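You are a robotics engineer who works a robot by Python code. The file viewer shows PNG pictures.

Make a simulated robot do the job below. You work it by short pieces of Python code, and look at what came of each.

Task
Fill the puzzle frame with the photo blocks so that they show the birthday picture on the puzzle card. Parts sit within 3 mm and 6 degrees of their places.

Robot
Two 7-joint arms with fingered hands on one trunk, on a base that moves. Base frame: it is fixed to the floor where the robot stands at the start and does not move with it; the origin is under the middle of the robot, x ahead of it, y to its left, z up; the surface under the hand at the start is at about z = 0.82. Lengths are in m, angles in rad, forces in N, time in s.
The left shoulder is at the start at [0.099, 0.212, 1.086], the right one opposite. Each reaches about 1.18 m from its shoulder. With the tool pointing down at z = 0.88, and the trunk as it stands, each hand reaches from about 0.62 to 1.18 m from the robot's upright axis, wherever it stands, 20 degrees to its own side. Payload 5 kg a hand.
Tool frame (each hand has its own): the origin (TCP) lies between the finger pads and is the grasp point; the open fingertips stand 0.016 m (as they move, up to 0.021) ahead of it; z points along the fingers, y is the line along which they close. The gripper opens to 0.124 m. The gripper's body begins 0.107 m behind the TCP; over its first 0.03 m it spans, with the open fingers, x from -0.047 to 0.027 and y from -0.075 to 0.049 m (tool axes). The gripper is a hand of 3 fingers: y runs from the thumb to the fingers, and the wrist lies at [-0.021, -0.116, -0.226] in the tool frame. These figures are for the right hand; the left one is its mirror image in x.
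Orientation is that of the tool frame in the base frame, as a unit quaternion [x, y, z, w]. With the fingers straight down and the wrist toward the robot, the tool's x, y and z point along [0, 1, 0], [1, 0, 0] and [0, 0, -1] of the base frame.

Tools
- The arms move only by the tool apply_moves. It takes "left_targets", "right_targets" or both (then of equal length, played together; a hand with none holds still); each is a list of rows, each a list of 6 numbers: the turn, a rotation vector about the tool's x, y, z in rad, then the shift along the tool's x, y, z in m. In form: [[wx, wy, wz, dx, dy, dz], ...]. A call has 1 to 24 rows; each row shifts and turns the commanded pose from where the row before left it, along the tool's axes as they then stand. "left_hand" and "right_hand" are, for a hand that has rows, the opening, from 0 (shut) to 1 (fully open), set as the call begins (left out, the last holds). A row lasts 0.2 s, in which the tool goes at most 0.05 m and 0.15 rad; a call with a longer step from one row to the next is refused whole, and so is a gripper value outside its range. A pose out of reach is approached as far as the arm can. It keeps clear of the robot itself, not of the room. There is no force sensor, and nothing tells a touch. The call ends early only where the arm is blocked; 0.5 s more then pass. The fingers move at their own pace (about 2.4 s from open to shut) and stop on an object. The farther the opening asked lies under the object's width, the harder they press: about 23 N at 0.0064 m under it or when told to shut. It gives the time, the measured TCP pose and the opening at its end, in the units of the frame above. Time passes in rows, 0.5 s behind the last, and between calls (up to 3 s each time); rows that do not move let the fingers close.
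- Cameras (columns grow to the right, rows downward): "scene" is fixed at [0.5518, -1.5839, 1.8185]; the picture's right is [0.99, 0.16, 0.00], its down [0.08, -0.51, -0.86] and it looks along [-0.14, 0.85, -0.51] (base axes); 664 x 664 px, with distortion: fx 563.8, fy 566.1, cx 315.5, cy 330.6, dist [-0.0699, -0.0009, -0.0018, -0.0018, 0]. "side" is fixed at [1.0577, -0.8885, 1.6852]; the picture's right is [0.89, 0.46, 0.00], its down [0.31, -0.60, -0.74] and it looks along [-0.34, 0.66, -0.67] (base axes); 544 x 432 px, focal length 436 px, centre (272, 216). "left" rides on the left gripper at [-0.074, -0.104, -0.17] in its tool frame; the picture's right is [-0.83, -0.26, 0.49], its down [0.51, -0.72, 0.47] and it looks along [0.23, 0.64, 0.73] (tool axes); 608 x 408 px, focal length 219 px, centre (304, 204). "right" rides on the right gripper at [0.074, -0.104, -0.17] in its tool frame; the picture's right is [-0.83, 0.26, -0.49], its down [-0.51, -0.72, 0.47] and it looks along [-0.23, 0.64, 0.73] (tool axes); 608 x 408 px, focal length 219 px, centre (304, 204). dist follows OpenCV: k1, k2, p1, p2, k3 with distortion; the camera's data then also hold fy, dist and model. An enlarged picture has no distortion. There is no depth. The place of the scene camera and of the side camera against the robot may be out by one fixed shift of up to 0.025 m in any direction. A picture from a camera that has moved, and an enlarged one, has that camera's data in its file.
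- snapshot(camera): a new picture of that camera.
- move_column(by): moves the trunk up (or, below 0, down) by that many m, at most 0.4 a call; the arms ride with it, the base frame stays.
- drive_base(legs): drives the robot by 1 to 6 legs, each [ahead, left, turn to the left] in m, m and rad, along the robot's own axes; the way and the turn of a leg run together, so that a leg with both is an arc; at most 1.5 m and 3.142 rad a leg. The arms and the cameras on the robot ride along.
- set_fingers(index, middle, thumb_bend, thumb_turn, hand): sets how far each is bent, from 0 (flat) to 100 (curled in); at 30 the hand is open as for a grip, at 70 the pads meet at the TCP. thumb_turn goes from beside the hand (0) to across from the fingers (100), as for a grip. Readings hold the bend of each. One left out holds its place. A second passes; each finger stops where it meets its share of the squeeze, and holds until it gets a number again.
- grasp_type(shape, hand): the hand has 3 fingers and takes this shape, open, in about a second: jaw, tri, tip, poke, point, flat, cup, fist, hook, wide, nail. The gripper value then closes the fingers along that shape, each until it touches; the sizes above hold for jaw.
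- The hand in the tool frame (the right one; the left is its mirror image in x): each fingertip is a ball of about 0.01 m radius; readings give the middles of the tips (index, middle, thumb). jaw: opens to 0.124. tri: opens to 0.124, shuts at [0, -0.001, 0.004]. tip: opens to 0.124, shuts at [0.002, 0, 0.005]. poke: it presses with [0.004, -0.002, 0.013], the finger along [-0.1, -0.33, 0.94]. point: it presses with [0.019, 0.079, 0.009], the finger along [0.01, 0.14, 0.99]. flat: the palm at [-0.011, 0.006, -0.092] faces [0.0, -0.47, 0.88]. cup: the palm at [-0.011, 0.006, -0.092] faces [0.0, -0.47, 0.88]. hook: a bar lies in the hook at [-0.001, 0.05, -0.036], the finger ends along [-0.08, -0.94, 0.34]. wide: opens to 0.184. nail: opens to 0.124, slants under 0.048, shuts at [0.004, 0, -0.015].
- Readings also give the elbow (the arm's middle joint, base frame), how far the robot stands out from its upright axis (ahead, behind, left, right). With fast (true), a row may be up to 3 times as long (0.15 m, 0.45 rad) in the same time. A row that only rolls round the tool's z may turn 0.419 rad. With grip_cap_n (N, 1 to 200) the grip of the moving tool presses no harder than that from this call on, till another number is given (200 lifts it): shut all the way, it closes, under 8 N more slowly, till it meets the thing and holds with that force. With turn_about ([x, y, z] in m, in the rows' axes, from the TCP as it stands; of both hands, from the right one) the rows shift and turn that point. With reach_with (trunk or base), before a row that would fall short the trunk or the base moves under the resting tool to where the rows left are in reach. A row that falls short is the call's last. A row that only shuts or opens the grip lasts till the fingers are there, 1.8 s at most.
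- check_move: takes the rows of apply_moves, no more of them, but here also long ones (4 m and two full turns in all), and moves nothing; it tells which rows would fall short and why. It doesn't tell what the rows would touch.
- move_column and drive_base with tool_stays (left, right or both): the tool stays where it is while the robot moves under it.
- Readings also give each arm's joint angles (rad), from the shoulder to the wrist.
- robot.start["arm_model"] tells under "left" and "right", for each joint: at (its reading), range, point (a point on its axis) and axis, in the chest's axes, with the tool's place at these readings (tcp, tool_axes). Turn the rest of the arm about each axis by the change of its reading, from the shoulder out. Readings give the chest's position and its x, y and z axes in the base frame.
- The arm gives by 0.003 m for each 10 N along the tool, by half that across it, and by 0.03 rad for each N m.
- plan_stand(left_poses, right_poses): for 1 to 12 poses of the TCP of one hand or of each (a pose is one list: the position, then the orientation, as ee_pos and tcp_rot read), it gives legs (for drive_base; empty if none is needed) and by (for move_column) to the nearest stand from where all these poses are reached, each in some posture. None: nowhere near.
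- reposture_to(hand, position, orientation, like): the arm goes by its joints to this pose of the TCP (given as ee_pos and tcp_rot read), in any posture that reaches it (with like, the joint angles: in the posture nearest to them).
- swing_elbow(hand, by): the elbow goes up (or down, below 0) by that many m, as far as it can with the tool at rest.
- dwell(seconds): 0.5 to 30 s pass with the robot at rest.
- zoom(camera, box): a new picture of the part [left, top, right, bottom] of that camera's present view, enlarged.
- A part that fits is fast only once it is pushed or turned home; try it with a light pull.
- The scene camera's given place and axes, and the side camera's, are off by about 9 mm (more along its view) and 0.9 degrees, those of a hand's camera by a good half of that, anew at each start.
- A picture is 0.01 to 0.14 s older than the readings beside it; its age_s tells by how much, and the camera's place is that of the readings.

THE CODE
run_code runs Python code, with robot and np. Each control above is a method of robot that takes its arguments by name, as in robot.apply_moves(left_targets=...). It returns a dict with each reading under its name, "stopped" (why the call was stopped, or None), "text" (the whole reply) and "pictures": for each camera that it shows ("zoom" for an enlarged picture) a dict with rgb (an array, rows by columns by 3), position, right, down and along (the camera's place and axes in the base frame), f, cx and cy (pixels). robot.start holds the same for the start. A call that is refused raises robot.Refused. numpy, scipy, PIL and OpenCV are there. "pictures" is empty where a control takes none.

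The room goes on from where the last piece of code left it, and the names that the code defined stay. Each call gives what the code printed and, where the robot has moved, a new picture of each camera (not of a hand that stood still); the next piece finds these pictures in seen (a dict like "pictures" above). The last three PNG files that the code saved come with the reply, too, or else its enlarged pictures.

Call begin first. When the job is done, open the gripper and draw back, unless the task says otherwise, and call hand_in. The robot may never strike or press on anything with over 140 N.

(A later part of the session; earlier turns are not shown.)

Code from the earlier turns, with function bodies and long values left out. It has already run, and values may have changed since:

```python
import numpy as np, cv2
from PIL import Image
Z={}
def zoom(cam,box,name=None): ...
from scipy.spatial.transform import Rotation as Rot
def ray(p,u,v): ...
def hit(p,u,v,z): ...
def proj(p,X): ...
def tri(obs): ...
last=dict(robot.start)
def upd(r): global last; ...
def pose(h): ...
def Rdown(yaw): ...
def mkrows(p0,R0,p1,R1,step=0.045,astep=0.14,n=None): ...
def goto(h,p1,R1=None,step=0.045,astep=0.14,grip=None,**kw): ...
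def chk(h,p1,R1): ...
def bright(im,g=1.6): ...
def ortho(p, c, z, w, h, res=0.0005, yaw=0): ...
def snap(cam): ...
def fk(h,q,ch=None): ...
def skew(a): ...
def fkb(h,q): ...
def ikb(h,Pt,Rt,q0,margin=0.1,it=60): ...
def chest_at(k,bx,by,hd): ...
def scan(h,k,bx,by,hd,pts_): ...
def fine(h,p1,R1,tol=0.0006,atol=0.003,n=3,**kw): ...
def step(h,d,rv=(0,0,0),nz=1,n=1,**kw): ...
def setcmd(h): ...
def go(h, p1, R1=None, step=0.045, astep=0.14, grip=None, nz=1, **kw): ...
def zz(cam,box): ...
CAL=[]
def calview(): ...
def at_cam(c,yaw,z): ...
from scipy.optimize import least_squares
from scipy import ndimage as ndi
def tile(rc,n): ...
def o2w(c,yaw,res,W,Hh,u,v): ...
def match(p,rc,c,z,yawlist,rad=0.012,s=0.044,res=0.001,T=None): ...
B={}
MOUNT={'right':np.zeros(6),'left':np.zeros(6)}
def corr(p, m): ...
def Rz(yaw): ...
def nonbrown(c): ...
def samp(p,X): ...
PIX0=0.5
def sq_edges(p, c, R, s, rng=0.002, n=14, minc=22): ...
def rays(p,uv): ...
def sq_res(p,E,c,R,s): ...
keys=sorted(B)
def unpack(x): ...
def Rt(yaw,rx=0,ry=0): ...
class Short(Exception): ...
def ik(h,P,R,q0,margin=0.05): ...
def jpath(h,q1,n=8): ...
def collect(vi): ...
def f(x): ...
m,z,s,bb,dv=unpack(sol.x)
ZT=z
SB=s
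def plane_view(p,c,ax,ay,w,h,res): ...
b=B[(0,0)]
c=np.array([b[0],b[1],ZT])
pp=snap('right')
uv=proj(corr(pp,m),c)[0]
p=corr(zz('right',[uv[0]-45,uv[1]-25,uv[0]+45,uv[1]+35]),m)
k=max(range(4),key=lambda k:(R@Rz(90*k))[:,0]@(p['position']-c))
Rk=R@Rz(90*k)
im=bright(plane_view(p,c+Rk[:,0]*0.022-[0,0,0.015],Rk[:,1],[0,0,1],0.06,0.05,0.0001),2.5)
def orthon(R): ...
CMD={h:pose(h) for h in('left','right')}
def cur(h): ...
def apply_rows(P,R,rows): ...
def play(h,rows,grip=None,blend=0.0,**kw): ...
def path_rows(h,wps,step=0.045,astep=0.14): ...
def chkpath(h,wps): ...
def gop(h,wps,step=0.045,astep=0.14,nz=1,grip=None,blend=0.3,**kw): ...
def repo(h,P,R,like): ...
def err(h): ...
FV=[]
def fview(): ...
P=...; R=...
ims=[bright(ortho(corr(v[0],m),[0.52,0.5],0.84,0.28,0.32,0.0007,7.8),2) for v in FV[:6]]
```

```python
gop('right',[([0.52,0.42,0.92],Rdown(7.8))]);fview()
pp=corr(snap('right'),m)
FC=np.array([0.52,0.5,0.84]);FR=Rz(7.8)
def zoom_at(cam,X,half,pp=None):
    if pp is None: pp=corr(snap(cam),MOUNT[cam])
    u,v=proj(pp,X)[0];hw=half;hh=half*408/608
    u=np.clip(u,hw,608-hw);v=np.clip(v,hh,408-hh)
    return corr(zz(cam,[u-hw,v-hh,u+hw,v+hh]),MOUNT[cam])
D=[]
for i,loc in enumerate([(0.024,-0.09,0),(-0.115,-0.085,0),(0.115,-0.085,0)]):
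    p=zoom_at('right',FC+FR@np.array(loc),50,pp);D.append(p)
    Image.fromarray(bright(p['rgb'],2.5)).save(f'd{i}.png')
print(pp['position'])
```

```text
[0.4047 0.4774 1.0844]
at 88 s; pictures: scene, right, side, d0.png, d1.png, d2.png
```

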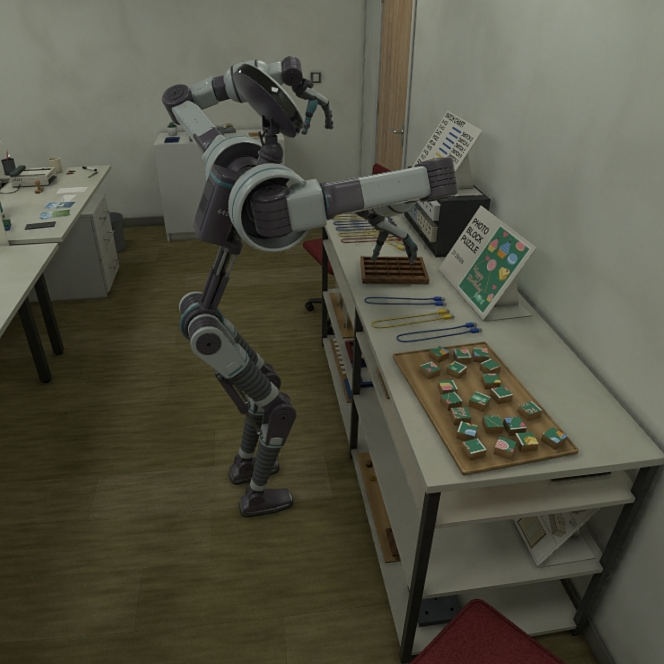

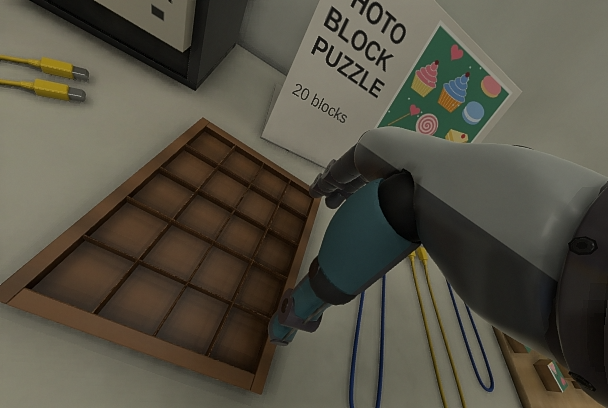

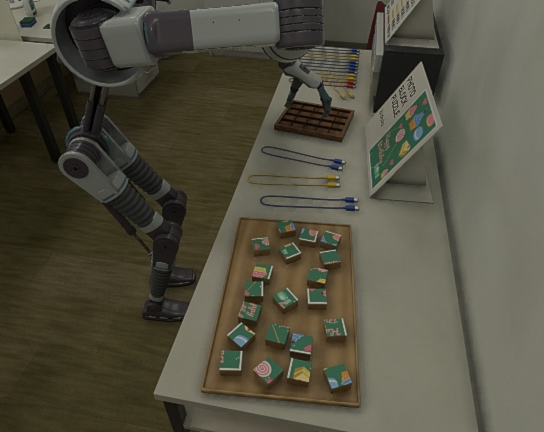

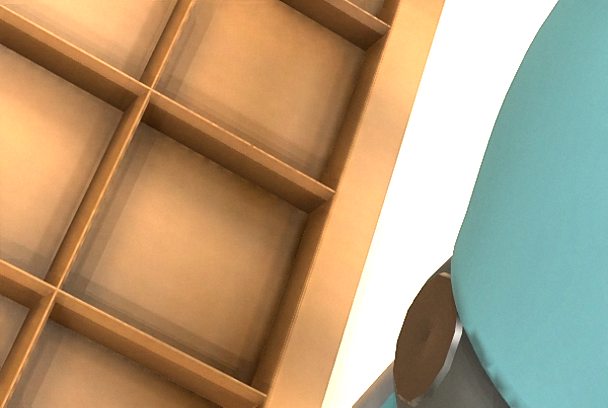

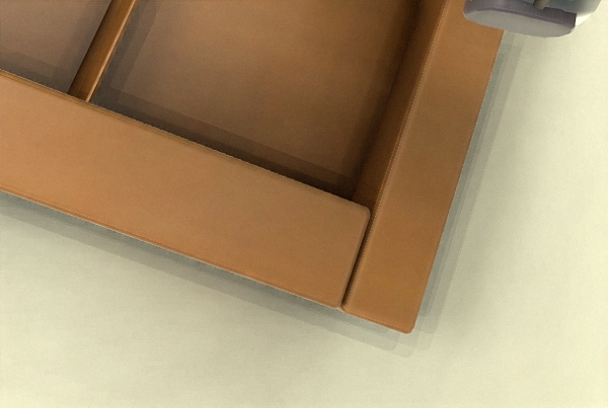

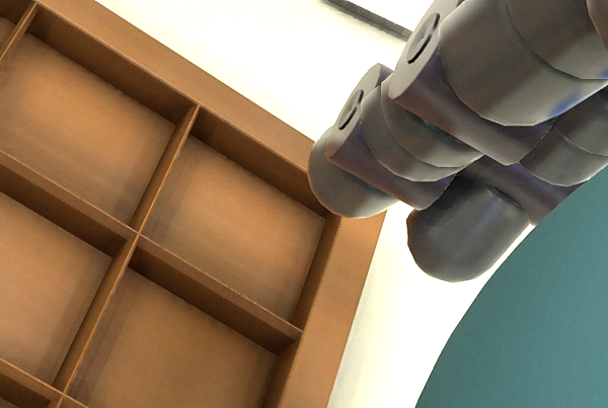

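```python
FP=dict(x=0.52,y=0.5,yaw=7.8,zt=0.840,zr=0.840,hx=0.131,hy=0.107,pitch=0.048,zb=0.82)
FK=list(FP)
def fr_line(F,lid):
    # lid: (kind, axis, index) -> (offset, z). axis 0: line at local x=const
    kind,ax,i=lid
    if kind==0: return i*(F['hx'] if ax==0 else F['hy']),F['zt']
    if kind==1: return i*(F['hx'] if ax==0 else F['hy']),F['zb']
    return i*F['pitch'],F['zr']
HANDMASK=np.zeros((408,608),np.uint8)
cv2.fillPoly(HANDMASK,[np.array([[608,150],[380,118],[345,135],[300,180],[302,205],[318,215],[300,265],[262,315],[262,350],[300,355],[335,315],[420,270],[608,408]])],1)
def masked(p,uv,M):
    if M is None: return np.zeros(len(uv),bool)
    u=(uv[:,0]-p['cx'])/p['f']*219.4+304;v=(uv[:,1]-p['cy'])/p['f']*219.4+204
    return M[np.clip(v.astype(int),0,407),np.clip(u.astype(int),0,607)]>0
def fr_edges(p,F,rng=0.002,M=None,occ=None):
    R=Rz(F['yaw']);c=np.array([F['x'],F['y'],0]);cam=(p['position']-c)@R;out=[]
    ts=np.arange(-rng-0.001,rng+0.00101,0.0001)
    for ax in(0,1):
        nv=R[:,ax];tv=R[:,1-ax];hl=F['hy'] if ax==0 else F['hx'];ho=F['hx'] if ax==0 else F['hy']
        L=[((0 if cam[ax]*sg<ho else 1),ax,sg) for sg in(-1,1)]+[(2,ax,i) for i in([-1.5,-.5,.5,1.5] if ax==0 else[-1,0,1])]
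        for lid in L:
            off,zz_=fr_line(F,lid)
            if lid[0]<2: al=np.arange(-hl+0.006,hl-0.005,0.006);sg=lid[2]
            else:
                n=4 if ax==0 else 5;al=np.concatenate([(j-(n-1)/2)*F['pitch']+np.array([-.014,-.005,.005,.014]) for j in range(n)]);sg=1
            X0=c+nv*off+[0,0,zz_]+al[:,None]*tv
            X=X0[:,None]+ts[None,:,None]*nv*sg;col=0;ok=True
            for dd in(-0.002,-0.001,0,0.001,0.002):
                c_,o_=samp(p,X+dd*tv);col=col+c_/5;ok=ok&o_
            ok=ok.all(1)&~masked(p,proj(p,X0),M)
            if occ is not None: ok&=~occ(p,X0)
            for i in np.where(ok)[0]:
                if lid[0]<2:
                    fq=col[i,:,2]+col[i,:,1]-col[i,:,0]*0.6;g=fq[16:]-fq[:-16];j=np.argmax(g)
                    if g[j]<25 or j in(0,len(g)-1): continue
                    seg=fq[j:j+17];half=(seg[0]+seg[-1])/2;k=np.where((seg[:-1]<half)&(seg[1:]>=half))[0]
                    if len(k)==0: continue
                    k=k[0];t=ts[j+k]+0.0001*(half-seg[k])/(seg[k+1]-seg[k])
                else:
                    if (col[i,:,1]>col[i,:,0]).any(): continue
                    fq=ndi.gaussian_filter1d(col[i,:,0],1.5);g=np.minimum(fq[8:-8]-fq[:-16],fq[8:-8]-fq[16:]);j=np.argmax(g)
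                    if g[j]<3 or j in(0,len(g)-1): continue
                    t=ts[j+8]
                out.append((*lid,*proj(p,X0[i]+t*nv*sg)[0]))
    return np.array(out).reshape(-1,5)
def fr_res(p,E,F):
    R=Rz(F['yaw']);c=np.array([F['x'],F['y'],0]);kind,ax,i=E[:,0],E[:,1].astype(int),E[:,2]
    off=np.where(kind<2,i*np.where(ax==0,F['hx'],F['hy']),i*F['pitch']);z=np.choose(kind.astype(int),[F['zt'],F['zb'],F['zr']])
    d=rays(p,E[:,3:5]);t=(z-p['position'][2])/d[:,2];X=(p['position']+t[:,None]*d-c)@R
    return X[np.arange(len(X)),ax]-off
def rob(r,k=2): return np.sign(r)*np.sqrt(np.log1p(r**2/k**2))*k
PR=np.array([.0015,.0015,.0015,.0007,.0007,.0007])
dvf=np.zeros((len(FV),6))
for rng in(0.004,0.002,0.0012):
    EE=[(vi,p,fr_edges(corr(p,m+dvf[vi]),FP,rng,HANDMASK)) for vi,v in enumerate(FV) for p in v]
    EE=[e for e in EE if len(e[2])]
    def ff(x):
        F=dict(zip(FK,x[:9]));dv=x[9:].reshape(-1,6)
        r=np.concatenate([fr_res(corr(p,m+dv[vi]),E,F) for vi,p,E in EE])/0.0003
        return np.concatenate([rob(r)*0.5,(dv/PR).ravel(),[(F['zb']-0.82)/0.003]])
    so=least_squares(ff,np.concatenate([[FP[k] for k in FK],dvf.ravel()]),x_scale='jac',max_nfev=30)
    FP=dict(zip(FK,so.x[:9]));dvf=so.x[9:].reshape(-1,6)
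    print({k:round(v,4) for k,v in FP.items()},sum(len(e[2]) for e in EE),np.std(so.fun[:-60])*0.6)
print(dvf*1000);print(np.sqrt(np.diag(np.linalg.inv(so.jac.T@so.jac)))[:9])
vi,p,E=EE[-2];im=bright(p['rgb'],2).copy()
for e in E: cv2.circle(im,(int(e[3]),int(e[4])),1,(0,0,255),-1)
Image.fromarray(im).save('z.png')
# depth of floor from the enlarged view
p=corr(D[0],dvf[-1]);top=hit(p,150,90,FP['zr']);print(top,(top-[FP['x'],FP['y'],0])@Rz(FP['yaw']))
for zf in(0.832,0.830,0.828,0.826): print(zf,(hit(p,141,121,zf)-top)@Rz(FP['yaw'])*1000,(hit(p,308,213,zf)-top)@Rz(FP['yaw'])*1000)
```

```text
{'x': np.float64(0.5233), 'y': np.float64(0.4996), 'yaw': np.float64(7.7036), 'zt': np.float64(0.8444), 'zr': np.float64(0.8456), 'hx': np.float64(0.1289), 'hy': np.float64(0.1053), 'pitch': np.float64(0.0473), 'zb': np.float64(0.82)} 1405 0.1463253049337003
{'x': np.float64(0.5235), 'y': np.float64(0.4997), 'yaw': np.float64(7.6988), 'zt': np.float64(0.8442), 'zr': np.float64(0.8452), 'hx': np.float64(0.129), 'hy': np.float64(0.1054), 'pitch': np.float64(0.0474), 'zb': np.float64(0.8234)} 2016 0.12041733745232533
{'x': np.float64(0.5235), 'y': np.float64(0.4997), 'yaw': np.float64(7.6989), 'zt': np.float64(0.8443), 'zr': np.float64(0.8452), 'hx': np.float64(0.129), 'hy': np.float64(0.1054), 'pitch': np.float64(0.0474), 'zb': np.float64(0.8233)} 2026 0.11076497340369626
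[[-0.6289  0.8142  0.0343  0.1827  0.301   0.3923]
 [ 1.3838  0.6455 -0.1272 -0.0371  0.0313  0.3915]
 [-0.5356  0.4641  1.6541 -0.2735 -0.2393 -0.0252]
 [ 0.131   0.001  -0.9    -0.5808  0.1411  1.0031]
 [ 0.1573  0.69   -0.4506  0.7399  0.5977 -0.7696]
 [ 0.77    0.6115  0.0114 -0.054  -0.3707  0.3264]
 [ 1.9011  0.299  -0.4992 -0.0253 -0.0967 -0.177 ]
 [-0.4277 -0.2217 -0.276  -0.0469 -0.102  -1.1185]]
[0.0004 0.0004 0.0332 0.0012 0.0011 0.0005 0.0004 0.0002 0.0017]
[0.5528 0.4562 0.8452] [ 0.0232 -0.0471  0.8452]
0.832 [  0.1427  -3.3676 -13.2266] [  0.2215 -46.3697 -13.2266]
0.83 [  1.2855  -3.7193 -15.2266] [  1.365  -47.061  -15.2266]
0.828 [  2.4283  -4.0711 -17.2266] [  2.5084 -47.7523 -17.2266]
0.826 [  3.5712  -4.4228 -19.2266] [  3.6519 -48.4436 -19.2266]
at 88 s; pictures: z.png
```

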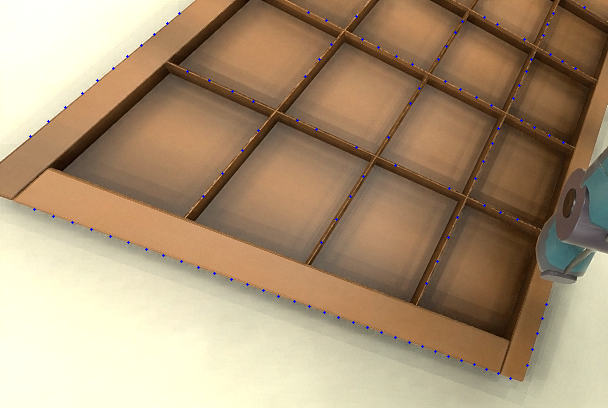

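```python
gop('right',[([0.56,0.41,0.98],Rdown(7.7))])
for g in [0.6,0.5,0.45,0.4,0.35,0.3]:
    play('right',[[0]*6]*2,grip=g);print(g,last['right_grip_width'],last['right_bend'],last['right_fingertips'])
play('right',[[0]*6]*2,grip=0.35)
p=zoom_at('right',pose('right')[0],80);Image.fromarray(bright(p['rgb'],2)).save('z.png')
uv=proj(seen['side'],pose('right')[0])[0];p=zz('side',[uv[0]-45,uv[1]-50,uv[0]+45,uv[1]+22]);Image.fromarray(bright(p['rgb'],2)).save('z2.png')
```

```text
0.6 0.0745 [46.0, 46.0, 46.0, 99.0] [[0.008, 0.0469, 0.0045], [-0.0151, 0.0465, 0.0043], [-0.0005, -0.0482, 0.0036]]
0.5 0.0607 [50.0, 50.0, 50.0, 100.0] [[0.0083, 0.0395, 0.0048], [-0.0161, 0.0405, 0.005], [-0.0007, -0.0416, 0.0027]]
0.45 0.0561 [52.0, 52.0, 52.0, 100.0] [[0.0083, 0.0371, 0.0045], [-0.0148, 0.0381, 0.0052], [0.0005, -0.0384, 0.004]]
0.4 0.0482 [54.0, 54.0, 54.0, 100.0] [[0.0072, 0.0338, 0.004], [-0.0145, 0.035, 0.004], [0.0001, -0.0354, 0.0032]]
0.35 0.0422 [56.0, 56.0, 57.0, 100.0] [[0.008, 0.0312, 0.0043], [-0.0159, 0.0316, 0.0052], [-0.0004, -0.0328, 0.0036]]
0.3 0.0371 [58.0, 58.0, 58.0, 100.0] [[0.0082, 0.0269, 0.0055], [-0.0147, 0.0287, 0.0054], [-0.0003, -0.0295, 0.0041]]
at 96 s; pictures: scene, right, side, z.png, z2.png
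```

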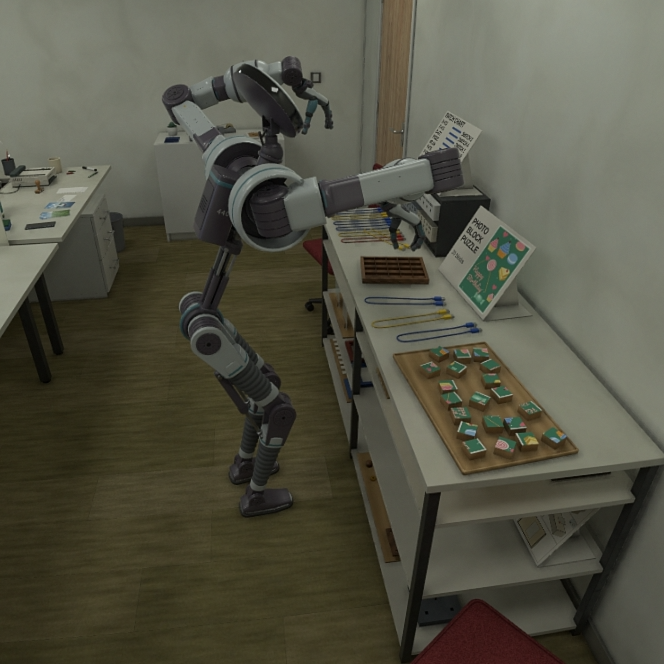

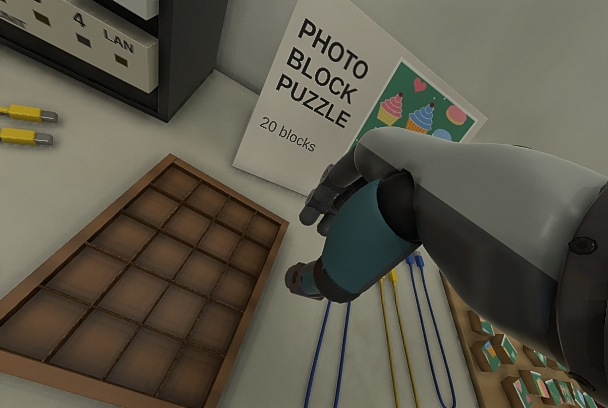

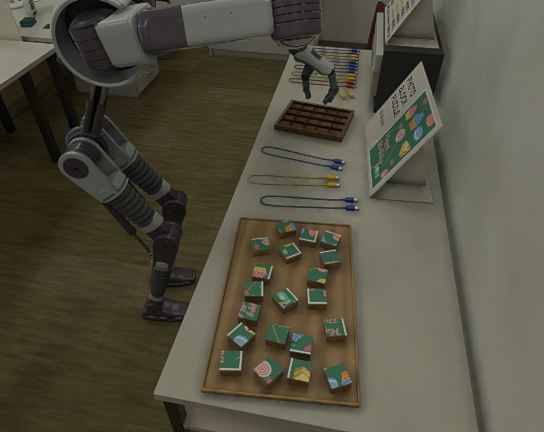

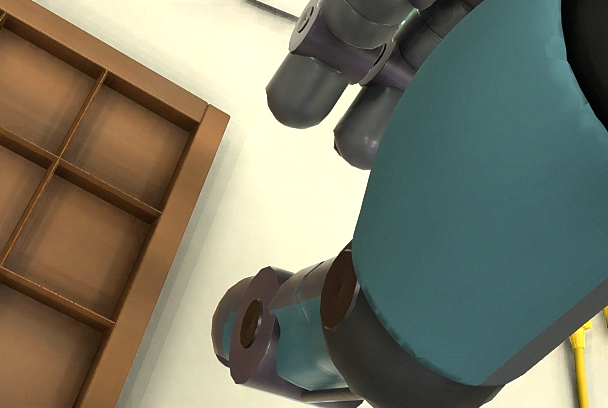

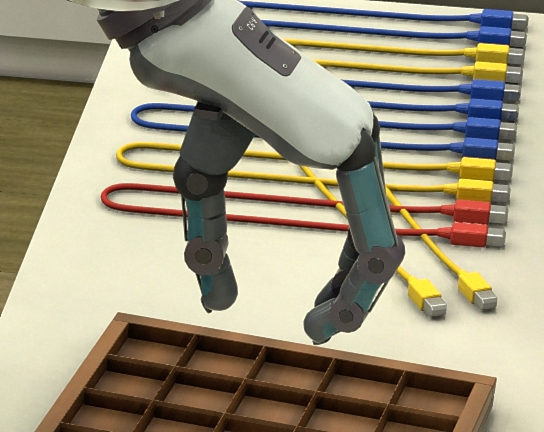

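```python
BOX=[236,200,356,200+120*408/608]   # window round the grasp point
BOX=[226,200,376,200+150*408/608]
def basepx(p,uv): return np.stack([(uv[:,0]-p['cx'])/p['f']*219.4+304,(uv[:,1]-p['cy'])/p['f']*219.4+204],1)
gop('right',[([0.62,0.28,0.98],Rdown(7.7))])
gop('right',[([0.585,0.365,0.93],Rdown(7.7))])
HM={};ims=[]
for g in (0.36,0.45):
    play('right',[[0]*6]*2,grip=g)
    p=zz('right',BOX);im=p['rgb'].astype(float)
    mk=((im[...,0]<95)&(im[...,2]>0.55*im[...,0])).astype(np.uint8)
    mk=cv2.morphologyEx(mk,cv2.MORPH_CLOSE,np.ones((15,15)));mk=cv2.morphologyEx(mk,cv2.MORPH_OPEN,np.ones((9,9)))
    HM[g]=(p,mk);v=bright(p['rgb']);v[cv2.Canny(mk*255,50,100)>0]=(255,0,0);ims.append(v)
Image.fromarray(np.hstack(ims)).save('z.png')
def clearance(rc,psi,BB,tip=0.037):
    b=BB[rc];R=Rdown(psi);best=[]
    for t in[(0.010,tip+0.002),(-0.0135,tip+0.003),(0.002,-tip-0.001)]:
        X=b[:2]+(R@np.array([t[0],t[1],0]))[:2];d=1
        for k,o in BB.items():
            if k==rc: continue
            l=np.abs(Rz(o[2])[:2,:2].T@(X-o[:2]))-SB/2;d=min(d,np.linalg.norm(np.maximum(l,0))-0.010)
        best.append(d)
    return min(best)
wrap=lambda a:(a+180)%360-180
for rc in keys:
    print(rc,B[rc],[(int(wrap(B[rc][2]+90*k)),round(clearance(rc,B[rc][2]+90*k,B)*1000)) for k in range(4)])
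```

```text
(0, 0) [   0.8634   -0.2804 -153.273 ] [(-153, -5), (-63, -5), (26, 3), (116, -10)]
(0, 1) [  0.8834  -0.4104 -73.2342] [(-73, -10), (16, -10), (106, -10), (-163, -10)]
(0, 2) [ 0.8211 -0.0872 93.0084] [(93, 3), (-176, -10), (-86, -5), (3, -10)]
(0, 3) [ 0.7645 -0.1039 12.317 ] [(12, -10), (102, 14), (-167, -10), (-77, 4)]
(1, 0) [  0.7147  -0.2723 -74.9283] [(-74, -10), (15, 26), (105, -10), (-164, 22)]
(1, 1) [ 0.6947 -0.1013 44.4151] [(44, -3), (134, 16), (-135, 9), (-45, 7)]
(1, 2) [  0.9779  -0.4428 -45.7586] [(-45, 31), (44, 10), (134, 19), (-135, 3)]
(1, 3) [   0.7593   -0.4512 -104.8295] [(-104, -6), (-14, 6), (75, -8), (165, 3)]
(2, 0) [  0.7228  -0.33   -61.388 ] [(-61, -10), (28, -1), (118, -10), (-151, 10)]
(2, 1) [   0.8496   -0.4964 -109.5526] [(-109, 7), (-19, -3), (70, -4), (160, 9)]
(2, 2) [ 0.8397 -0.2201 10.9935] [(10, 17), (100, -10), (-169, 27), (-79, -7)]
(2, 3) [  0.9054  -0.4664 -75.5569] [(-75, -10), (14, -4), (104, -10), (-165, -10)]
(3, 0) [  0.9322  -0.3402 -57.8343] [(-57, 17), (32, 15), (122, 15), (-147, 5)]
(3, 1) [ 0.7454 -0.3898 13.2505] [(13, 4), (103, -10), (-166, 12), (-76, -9)]
(3, 2) [  0.8273  -0.4119 -79.0975] [(-79, 11), (10, -10), (100, 9), (-169, -10)]
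(3, 3) [   0.6663   -0.1926 -144.0234] [(-144, 10), (-54, 16), (35, -1), (125, 22)]
(4, 0) [   0.772    -0.5132 -153.7147] [(-153, 8), (-63, -5), (26, -2), (116, -10)]
(4, 1) [  0.8449  -0.1506 -50.1816] [(-50, -4), (39, 17), (129, -7), (-140, 8)]
(4, 2) [   0.8007   -0.3197 -117.6377] [(-117, 7), (-27, 14), (62, 2), (152, 12)]
(4, 3) [  0.7443  -0.1783 145.6497] [(145, 16), (-124, 5), (-34, 20), (55, 3)]
at 101 s; pictures: scene, right, side, z.png
```

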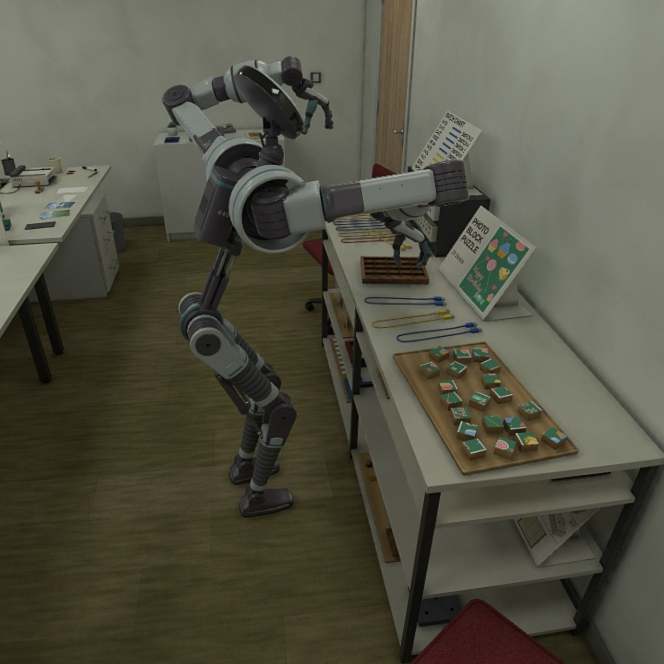

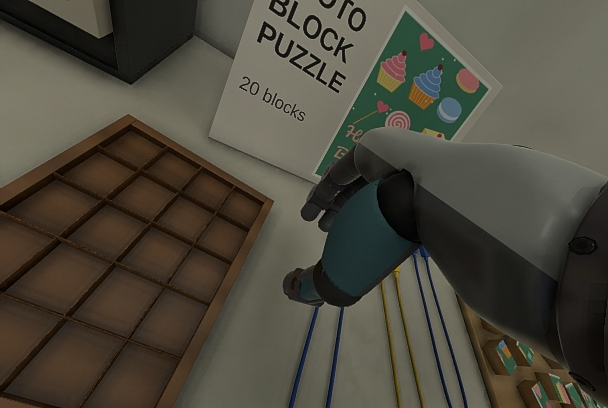

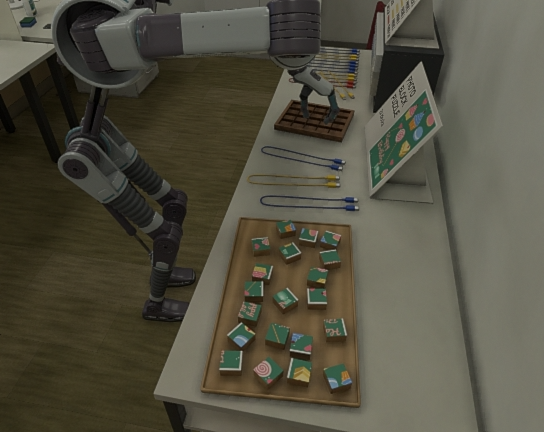

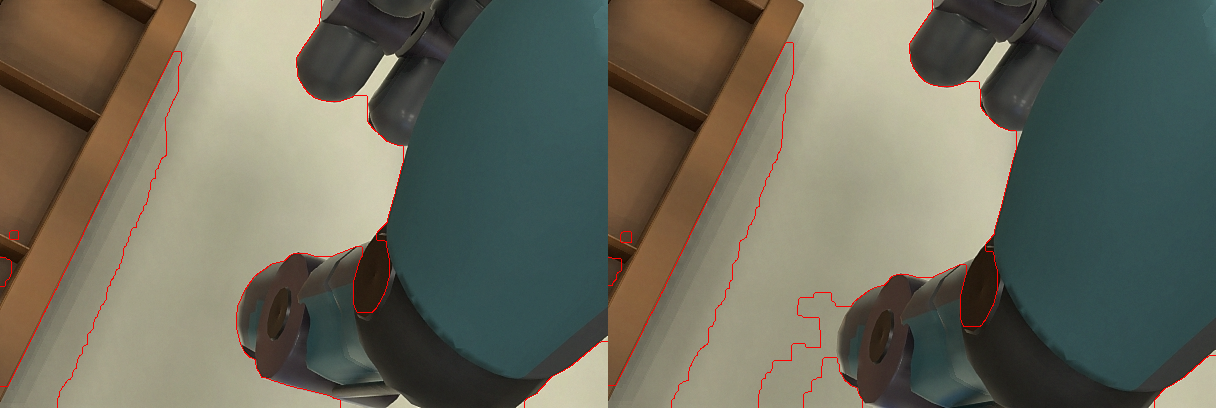

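```python
def mkmask(p,poly,dil=2.0):
    M=np.zeros((408*4,608*4),np.uint8)
    cv2.fillPoly(M,[np.round(basepx(p,np.array(poly,float))*4).astype(np.int32)],1)
    cv2.fillPoly(M,[np.array([[608,150],[380,118],[345,135],[310,180],[300,200],[376,200],[376,300],[283,300],[285,310],[335,315],[420,270],[608,408]],np.int32)*4],1)
    k=int(dil*4)*2+1
    return cv2.dilate(M,cv2.getStructuringElement(cv2.MORPH_ELLIPSE,(k,k)))
MG=mkmask(HM[0.36][0],[(322,0),(320,22),(296,62),(303,90),(335,102),(362,92),(367,118),(385,142),(404,147),(387,222),(362,245),(325,255),(298,252),(268,262),(245,285),(236,320),(243,352),(262,378),(340,402),(340,408),(608,408),(608,0)])
MO=mkmask(HM[0.45][0],[(x-608,y) for x,y in[(940,0),(909,48),(915,75),(945,88),(978,80),(982,108),(1000,128),(1017,131),(994,235),(965,263),(925,277),(895,275),(860,298),(840,325),(838,360),(862,400),(862,408),(1216,408),(1216,0)]])
HANDMASK4=cv2.resize(HANDMASK,None,fx=4,fy=4,interpolation=cv2.INTER_NEAREST)
def masked(p,uv,M):
    if M is None: return np.zeros(len(uv),bool)
    k=M.shape[0]/408;b=basepx(p,uv)*k
    return M[np.clip(b[:,1].astype(int),0,M.shape[0]-1),np.clip(b[:,0].astype(int),0,M.shape[1]-1)]>0
# nominal camera in the tool frame, to get a precise tool pose from a picture
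CAMT=np.array([0.074,-0.104,-0.17])
_A=[];_t=[]
for v in CAL+FV:
    p=v[0];Q=Rot.from_quat(p['rot']).as_matrix();_A.append(Q.T@np.stack([p['right'],p['down'],p['along']],1));_t.append(Q.T@(p['position']-p['tcp']))
CAMR=orthon(np.mean(_A,0));CAMT=np.mean(_t,0);print(CAMR,CAMT,np.std(_t,0))
CAMT=CAMT+CAMR@m[3:];CAMR=CAMR@Rot.from_rotvec(m[:3]).as_matrix()
def tool_of(p):  # p: corrected camera
    Q=np.stack([p['right'],p['down'],p['along']],1)@CAMR.T
    return p['position']-Q@CAMT,Q
TM={}
NT=108
def tgrid():
    g=(np.arange(NT)+.5-NT/2)/NT*SB
    return np.stack([-g[:,None]+0*g[None,:],-g[None,:]+0*g[:,None],np.zeros((NT,NT))],-1)
TG=tgrid()
def fit_flat(p,b,M=None,z=None):
    x=np.array([b[0],b[1],b[2],ZT if z is None else z])
    for rng in(0.003,0.0015,0.0008):
        E=sq_edges(p,np.array([x[0],x[1],x[3]]),Rz(x[2]),SB,rng,n=24);E=E[~masked(p,E[:,1:],M)]
        s_=least_squares(lambda x:np.append(sq_res(p,E,np.array([x[0],x[1],x[3]]),Rz(x[2]),SB)*1000,(x[3]-(ZT if z is None else z))*30),x,loss='cauchy',f_scale=0.2,x_scale=[1e-3,1e-3,1,1e-3]);x=s_.x
    return x,[int((E[:,0]==k).sum()) for k in range(4)],np.median(np.abs(s_.fun))
def blurred(p,sig):
    q=dict(p);q['rgb']=cv2.GaussianBlur(p['rgb'].astype(np.float32),(0,0),sig);return q
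def make_template(rc,p,x):
    TM[rc]=samp(blurred(p,0.8),np.array([x[0],x[1],x[3]])+TG@Rz(x[2]).T)[0]
def align(p,rc,c,R,M=None,tilt_sd=3.0,z_sd=None,levels=(6,3,1.2)):
    T0=TM[rc];c0=c.copy();R0=R.copy()
    pxmm=p['f']/((c-p['position'])@p['along'])/1000*0.85
    x=np.zeros(6)
    def P(x): return c0+x[:3]/1000,Rot.from_rotvec(np.radians(x[3:])).as_matrix()@R0
    for sig in levels:
        q=blurred(p,sig);st=max(np.sqrt(max(sig**2-0.64,0.01))/pxmm/(SB*1000/NT),0.01)
        T=cv2.GaussianBlur(T0.astype(np.float32),(0,0),st)
        c,R=P(x);mg=max(0.0006,1.5*sig/pxmm/1000)
        sel=(np.abs(TG[...,:2]).max(-1)<SB/2-mg)
        if sig>2: sel[1::2]=False;sel[:,1::2]=False
        G=TG[sel];Tv=T[sel];X=c+G@R.T;uv=proj(p,X)
        ok=samp(q,X)[1]&~masked(p,uv,M)
        for d in((1,0),(-1,0),(0,1),(0,-1)): ok&=~masked(p,uv+np.array(d)*sig*1.5,M)
        G=G[ok];Tv=Tv[ok]
        E=sq_edges(p,c,R,SB,0.0008,n=24) if sig<2 else np.zeros((0,3));E=E[~masked(p,E[:,1:],M)]
        Bs=np.stack([np.ones(len(G)),G[:,0]/SB,G[:,1]/SB],1)
        for it in range(12):
            def I(x):
                c,R=P(x);uv=(proj(p,c+G@R.T)-PIX0)
                return np.stack([ndi.map_coordinates(q['rgb'][...,k],[uv[:,1],uv[:,0]],order=1,mode='nearest') for k in range(3)],1).ravel()
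            I0=I(x);J=np.stack([(I(x+0.05*e)-I(x-0.05*e))/0.1 for e in np.eye(6)],1)
            A=np.concatenate([(Tv[:,:,None]*Bs[:,None,:]).reshape(-1,3),np.tile(np.eye(3),(len(G),1))],1)
            if it==0: w=np.ones(len(I0))
            ga=np.linalg.lstsq(A*w[:,None],I0*w,rcond=None)[0];r=I0-A@ga
            w=1/np.sqrt(1+(r/8)**2);sc=1/(6*np.sqrt(12.))
            JJ=np.concatenate([J,-A],1)*(w*sc)[:,None];rr=r*w*sc
            rows=[JJ];res=[rr]
            if len(E):
                fe=lambda x:sq_res(p,E,*P(x),SB)/0.0002
                e0=fe(x);we=1/np.sqrt(1+e0**2)
                rows.append(np.concatenate([np.stack([(fe(x+0.05*e)-e0)/0.05 for e in np.eye(6)],1),np.zeros((len(E),6))],1)*we[:,None]);res.append(e0*we)
            n_=P(x)[1][:,2];pr=np.zeros((3,12));pr[0,3]=pr[1,4]=1/tilt_sd;pr[2,2]=1/(z_sd or 10)
            rows.append(pr);res.append(np.array([np.degrees(-n_[1])/tilt_sd,np.degrees(n_[0])/tilt_sd,x[2]/(z_sd or 10)]))
            dx=-np.linalg.lstsq(np.concatenate(rows),np.concatenate(res),rcond=None)[0][:6]
            x=x+dx
            if np.abs(dx).max()<0.01: break
    c,R=P(x)
    return c,R,dict(rms=round(float(np.sqrt(np.mean(r**2))),1),vis=round(len(G)/NT**2,2),ne=len(E))
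def yaw_of(R): return np.degrees(np.arctan2(R[1,0]-R[0,1],R[0,0]+R[1,1]))
def hyaw(Q): return np.degrees(np.arctan2(Q[1,1]+Q[0,0],Q[0,1]-Q[1,0]))
def tilt_of(R): return np.round(np.degrees([R[0,2],R[1,2]]),2)
def draw_block(im,p,c,R,col=(255,0,0),dz=0):
    X=c+np.array([[1,1,0],[1,-1,0],[-1,-1,0],[-1,1,0]])*SB/2@R.T-R[:,2]*dz
    cv2.polylines(im,[np.round((proj(p,X)-PIX0)*16).astype(np.int32)],True,col,1,cv2.LINE_AA,4)
def settle(t=0.6): upd(robot.dwell(seconds=t))
def shot(X,half=52):
    P,Q=pose('right');pp=dict(position=P+Q@CAMT,f=219.4,cx=304.,cy=204.);pp['right'],pp['down'],pp['along']=(Q@CAMR).T
    return zoom_at('right',X,half,pp)
def look(rc,psi):
    b=B[rc];R=Rdown(psi);c=np.array([b[0],b[1],ZT])
    gop('right',[(c-R@np.array([0.035,0,0.06]),R)],grip=0.45);settle()
    p=shot(c);mt=match(p,rc,b[:2],ZT,b[2]+np.arange(-6,6.1,1.5),rad=0.008,s=0.044)
    x,ne,md=fit_flat(p,[*mt[1],mt[2]],MO);print('look',rc,'ncc',round(mt[0],2),x,ne,round(md,3),'moved',np.round((x[:2]-b[:2])*1000,1),round(x[2]-b[2],1))
    assert mt[0]>0.8 and md<0.15
    make_template(rc,p,x);B[rc]=x[:3].copy();return p,x
GOFF=np.array([-0.002,-0.0006,0.0])   # block top centre in the tool frame at the grip
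def rel_block(rc,c,R,M,**kw):
    p=shot(c);c2,R2,q=align(p,rc,c,R,M,**kw);P,Q=tool_of(p)
    return p,c2,R2,Q.T@(c2-P),q
def to_tray(P,R):
    gop('right',[([0.57,0.40,0.96],Rdown(7.7)),([0.64,0.2,0.96],Rdown(7.7)),([0.70,-0.02,0.96],Rdown(0)),(P,R)])
rc=(2,2);psi=B[rc][2]
to_tray([0.80,-0.2,0.95],Rdown(psi))
p,x=look(rc,psi)
im=bright(p['rgb']).copy();draw_block(im,p,np.array([x[0],x[1],x[3]]),Rz(x[2]))
c=np.array([x[0],x[1],ZT]);psi=x[2];R=Rdown(psi)
gop('right',[(c-R@(GOFF+[0,0,0.025]),R)]);settle()
p2,c2,R2,rel,q=rel_block(rc,c,Rz(x[2]),MO)
print(c2,yaw_of(R2),tilt_of(R2),rel*1000,q,err('right'),last['right_joint angles'])
im2=bright(p2['rgb']).copy();draw_block(im2,p2,c2,R2)
Image.fromarray(np.hstack([im,im2])).save('z.png')
```

```text
[[-0.83   -0.507  -0.2323]
 [ 0.2616 -0.7218  0.6407]
 [-0.4926  0.471   0.7318]] [ 0.0738 -0.1038 -0.1703] [0.0009 0.0009 0.0008]
look (2, 2) ncc 0.89 [ 0.8403 -0.2191 10.99    0.8524] [22, 24, 23, 16] 0.021 moved [0.6 0.9] -0.0
[ 0.8403 -0.2197  0.8524] 10.872908582341768 [0.06 0.1 ] [-2.9047 -4.3096 27.8497] {'rms': 1.3, 'vis': 0.73, 'ne': 49} (array([1.8, 0.3, 1.7]), array([-0.05, -0.06,  0.21])) [2.124, 1.634, -2.096, 1.939, -2.281, 0.763, -2.169]
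at 109 s; pictures: scene, right, side, z.png
```

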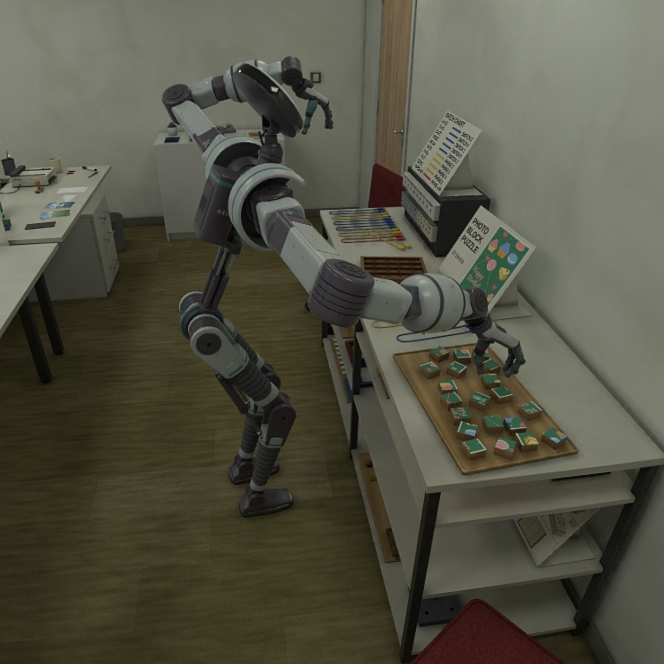

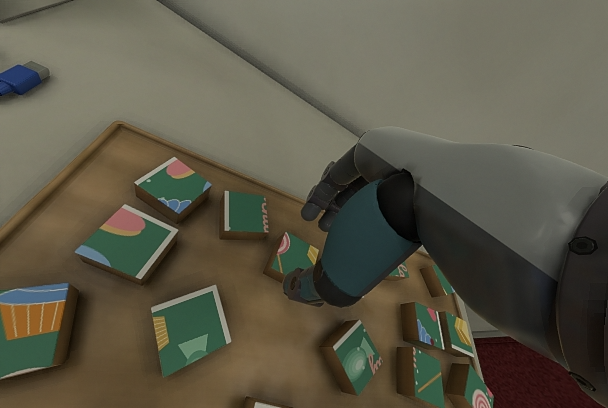

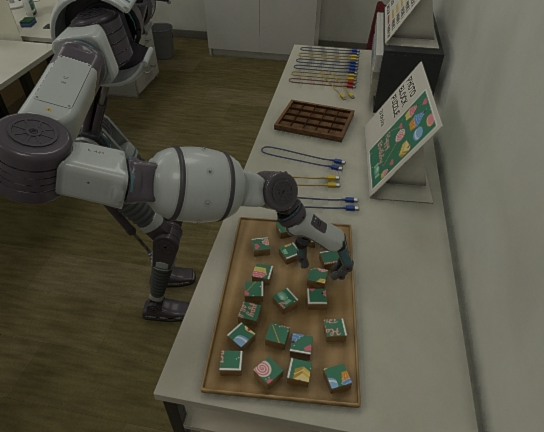

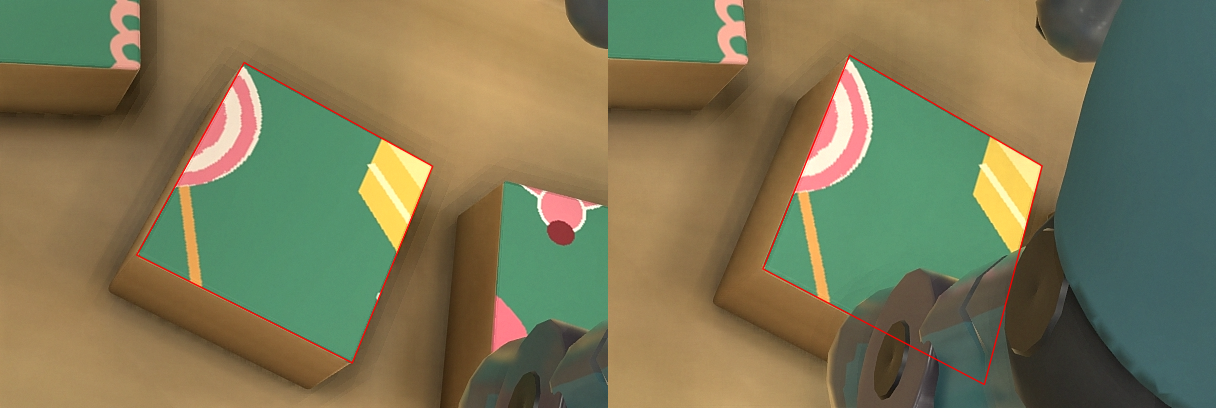

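```python
_play0=play
def play(h,rows,grip=None,blend=0.0,**kw):
    r=_play0(h,rows,grip,blend,**kw)
    CMD[h]=(pose(h)[0],CMD[h][1]);return r
CMD['right']=(pose('right')[0],CMD['right'][1])
def nudge(d,rv=(0,0,0),step=0.012,nz=1,about=None,**kw):
    P,R=CMD['right'];dR=Rot.from_rotvec(np.array(rv,float)).as_matrix()
    return play('right',mkrows(P,R,P+np.array(d,float),dR@R,step,0.1)+[[0]*6]*nz,**kw)
def servo_block(rc,c,Rb,k,hover,tol=(0.0015,0.0015,0.0012),n=4,goff=None):
    goff=GOFF if goff is None else goff
    for i in range(n):
        p,c,Rb,rel,q=rel_block(rc,c,Rb,MO,tilt_sd=0.3);P,Q=tool_of(p)
        e=rel-goff-[0,0,hover];dy=wrap(yaw_of(Rb)+90*k-hyaw(Q));tl=np.cross(Q[:,2],[0,0,-1.])
        print('  rel err',np.round(e*1000,1),'dyaw',round(dy,2),'tilt',np.round(np.degrees(tl[:2]),2),q)
        assert q['rms']<12 and np.abs(e).max()<0.035
        if (np.abs(e)<tol).all() and abs(dy)<1: break
        if i<n-1: nudge(Q@e,[tl[0]*0.7,tl[1]*0.7,np.radians(dy)]);settle(0.5)
    return p,c,Rb,rel
p,c,Rb,rel=servo_block(rc,c2,R2,0,0.022)
nudge(tool_of(p)[1]@(rel-GOFF),step=0.008);settle(0.5)
p,c,Rb,rel=servo_block(rc,c,Rb,0,0.0,tol=(0.0015,0.0015,0.0008))
im=bright(p['rgb']).copy();draw_block(im,p,c,Rb)
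play('right',[[0]*6]*2,grip=0.0,grip_cap_n=10);settle(0.5)
print(last['right_grip_width'],last['right_fingertips'],last['right_bend'])
p,c1,Rb1,rel,q=rel_block(rc,c,Rb,MG);print('closed',(c1-c)*1000,yaw_of(Rb1),tilt_of(Rb1),rel*1000,q)
im2=bright(p['rgb']).copy();draw_block(im2,p,c1,Rb1)
Rrel=tool_of(p)[1].T@Rb1
nudge([0,0,0.03],step=0.008);settle(0.5)
P,Q=pose('right');p,c1,Rb1,rel,q=rel_block(rc,P+Q@rel,Q@Rrel,MG);print('lifted',c1,yaw_of(Rb1),tilt_of(Rb1),rel*1000,q,last['right_grip_width'])
im3=bright(p['rgb']).copy();draw_block(im3,p,c1,Rb1)
uv=proj(seen['side'],P)[0];ps=zz('side',[uv[0]-45,uv[1]-45,uv[0]+45,uv[1]+27])
Image.fromarray(np.vstack([np.hstack([im,im2]),np.hstack([im3,cv2.resize(bright(ps['rgb']),(608,408))])])).save('z.png')
```

```text
rel err [-0.9 -3.7  5.8] dyaw -119.14 tilt [0.03 0.08] {'rms': 1.2, 'vis': 0.73, 'ne': 49}
  rel err [5.3 0.1 1.5] dyaw -92.86 tilt [-0.09  0.  ] {'rms': 4.7, 'vis': 0.86, 'ne': 43}
  rel err [1.  2.4 0.5] dyaw 7.91 tilt [-0.06 -0.36] {'rms': 5.5, 'vis': 0.83, 'ne': 50}
  rel err [-0.4  1.4 -0.3] dyaw -153.99 tilt [-0.37  0.09] {'rms': 4.0, 'vis': 0.8, 'ne': 51}
  rel err [ 0.9 -0.2  0.1] dyaw -138.49 tilt [-0.36  0.15] {'rms': 2.9, 'vis': 0.68, 'ne': 31}
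  rel err [-18.5  49.9  66.5] dyaw -62.4 tilt [-0.23 -0.43] {'rms': 7.3, 'vis': 0.91, 'ne': 6}
Traceback (most recent call last):
  File "code28", line 22, in <module>
    p,c,Rb,rel=servo_block(rc,c,Rb,0,0.0,tol=(0.0015,0.0015,0.0008))
               ~~~~~~~~~~~^^^^^^^^^^^^^^^^^^^^^^^^^^^^^^^^^^^^^^^^^^
  File "code28", line 16, in servo_block
    assert q['rms']<12 and np.abs(e).max()<0.035
           ^^^^^^^^^^^^^^^^^^^^^^^^^^^^^^^^^^^^^
AssertionError
at 130 s; pictures: scene, right, side, 263_zoom.png, 266_zoom.png, 270_zoom.png
```

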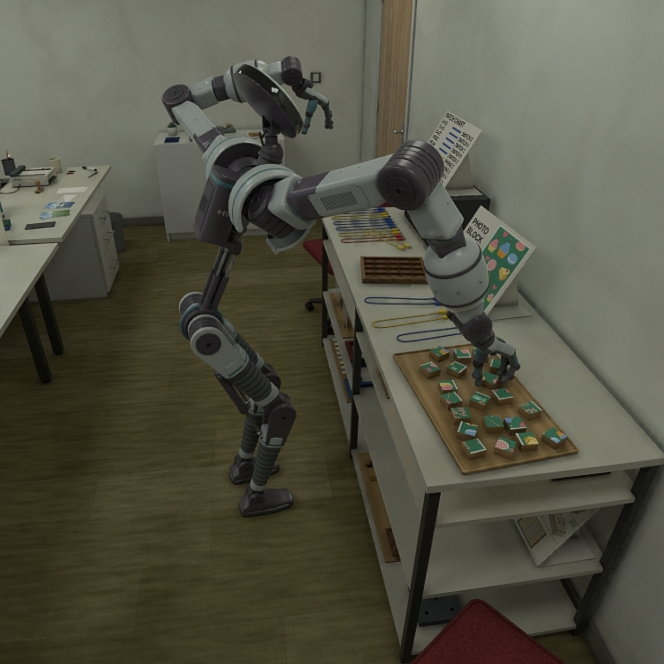

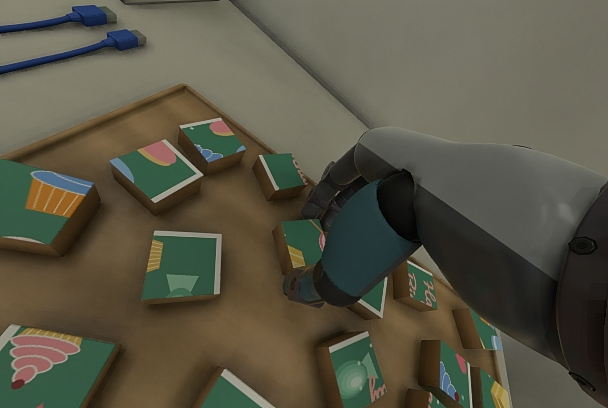

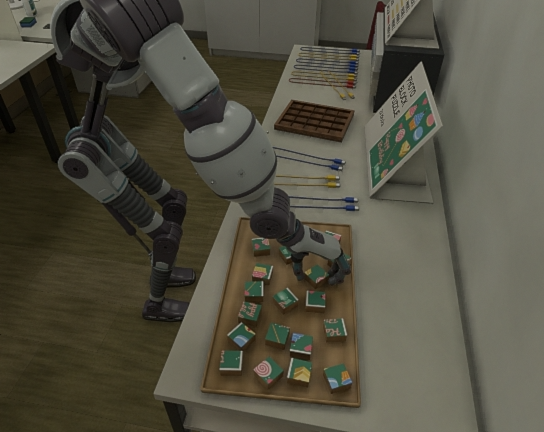

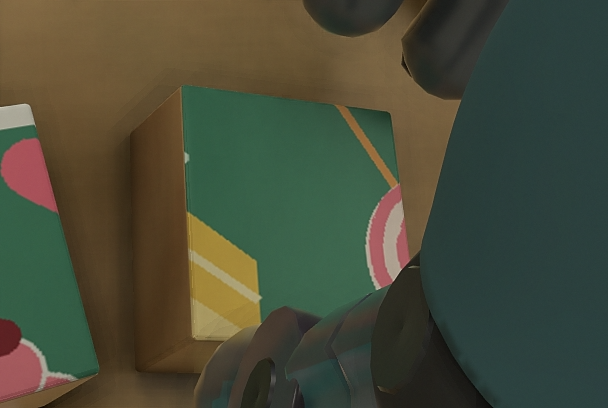

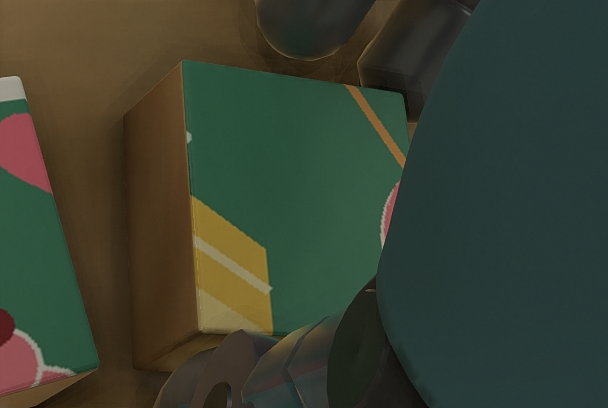

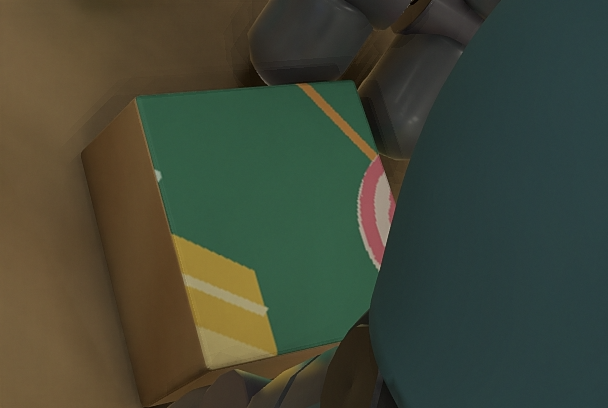

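```python
def hyaw(Q): return np.degrees(np.arctan2(Q[1,1]-Q[0,0],Q[0,1]+Q[1,0]))
for y in(-170,-60,0,11,100): assert abs(hyaw(Rdown(y))-y)<1e-6 and abs(yaw_of(Rz(y))-y)<1e-6
def nudge(d,rv=(0,0,0),step=0.012,nz=1,lim=0.035,**kw):
    d=np.array(d,float);rv=np.array(rv,float)
    assert np.linalg.norm(rv)<np.radians(6),('turn too large',np.degrees(rv))
    assert np.linalg.norm(d[:2])<0.012 and -lim<d[2]<0.12,('shift too large',d)
    P,R=CMD['right'];dR=Rot.from_rotvec(rv).as_matrix()
    return play('right',mkrows(P,R,P+d,dR@R,step,0.1)+[[0]*6]*nz,**kw)
print(last['text']);print(hyaw(pose('right')[1]),err('right'))
nudge([0,0,0.02],step=0.005,grip=0.48)
nudge([0,0,0.08],step=0.02)
print(pose('right')[0],last['right_joint angles'])
p=zz('side',[190,205,380,415])
o=ortho(p,[0.79,-0.285],0.85,0.56,0.36,0.001,22);o0=ortho(Z['tray'],[0.79,-0.285],0.85,0.56,0.36,0.001,22)
Image.fromarray(bright(np.hstack([o0,o]))).save('z.png')
p=zz('side',[350,75,460,205]);Image.fromarray(np.hstack([Z['card_s']['rgb'],p['rgb']])).save('z2.png')
```

```text
time_s: 130.2
left_ee_pos: [0.1732, 0.7432, 1.325]
left_tcp_rot: [0.305, 0.952, 0.003, 0.0]
left_grip_width: 0.1239
left_shape: jaw
left_bend: [30.0, 30.0, 30.0, 97.0]
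left_fingertips: [[-0.0091, 0.0705, 0.0047], [0.0152, 0.0713, 0.0047], [-0.0002, -0.0718, 0.0012]]
left_joint angles: [1.23, 2.012, -0.387, 2.131, 1.625, -1.332, 0.803]
left_elbow: [-0.3276, 0.5645, 1.4321]
right_ee_pos: [0.8378, -0.2209, 0.8494]
right_tcp_rot: [0.512, 0.859, -0.001, -0.005]
right_grip_width: 0.0555
right_shape: jaw
right_bend: [52.0, 52.0, 52.0, 100.0]
right_fingertips: [[0.0078, 0.0363, 0.0055], [-0.0161, 0.0373, 0.0048], [-0.001, -0.0393, 0.0036]]
right_joint angles: [-0.26, 2.197, -0.372, 1.854, -0.866, -0.206, 3.03]
right_elbow: [0.5605, -0.3801, 1.4693]
trunk travel left (down, up): [-0.471, 0.093]
robot x, y, heading: [0.036, 0.0252, 0.517]
stands out: [0.657, 0.26, 0.74, 0.714]
chest position: [0.0774, 0.0457, 1.2857]
chest axes: [[0.7982, 0.4499, -0.4006], [-0.4909, 0.8712, 0.0002], [0.3491, 0.1965, 0.9163]]
28.40657216721474 (array([0. , 0.2, 0.1]), array([ 0.34,  0.14, -0.09]))
[ 0.8408 -0.2214  0.9505] [0.038, 2.218, -0.48, 1.918, -0.475, -0.028, 2.627]
at 133 s; pictures: scene, right, side, z.png, z2.png
```

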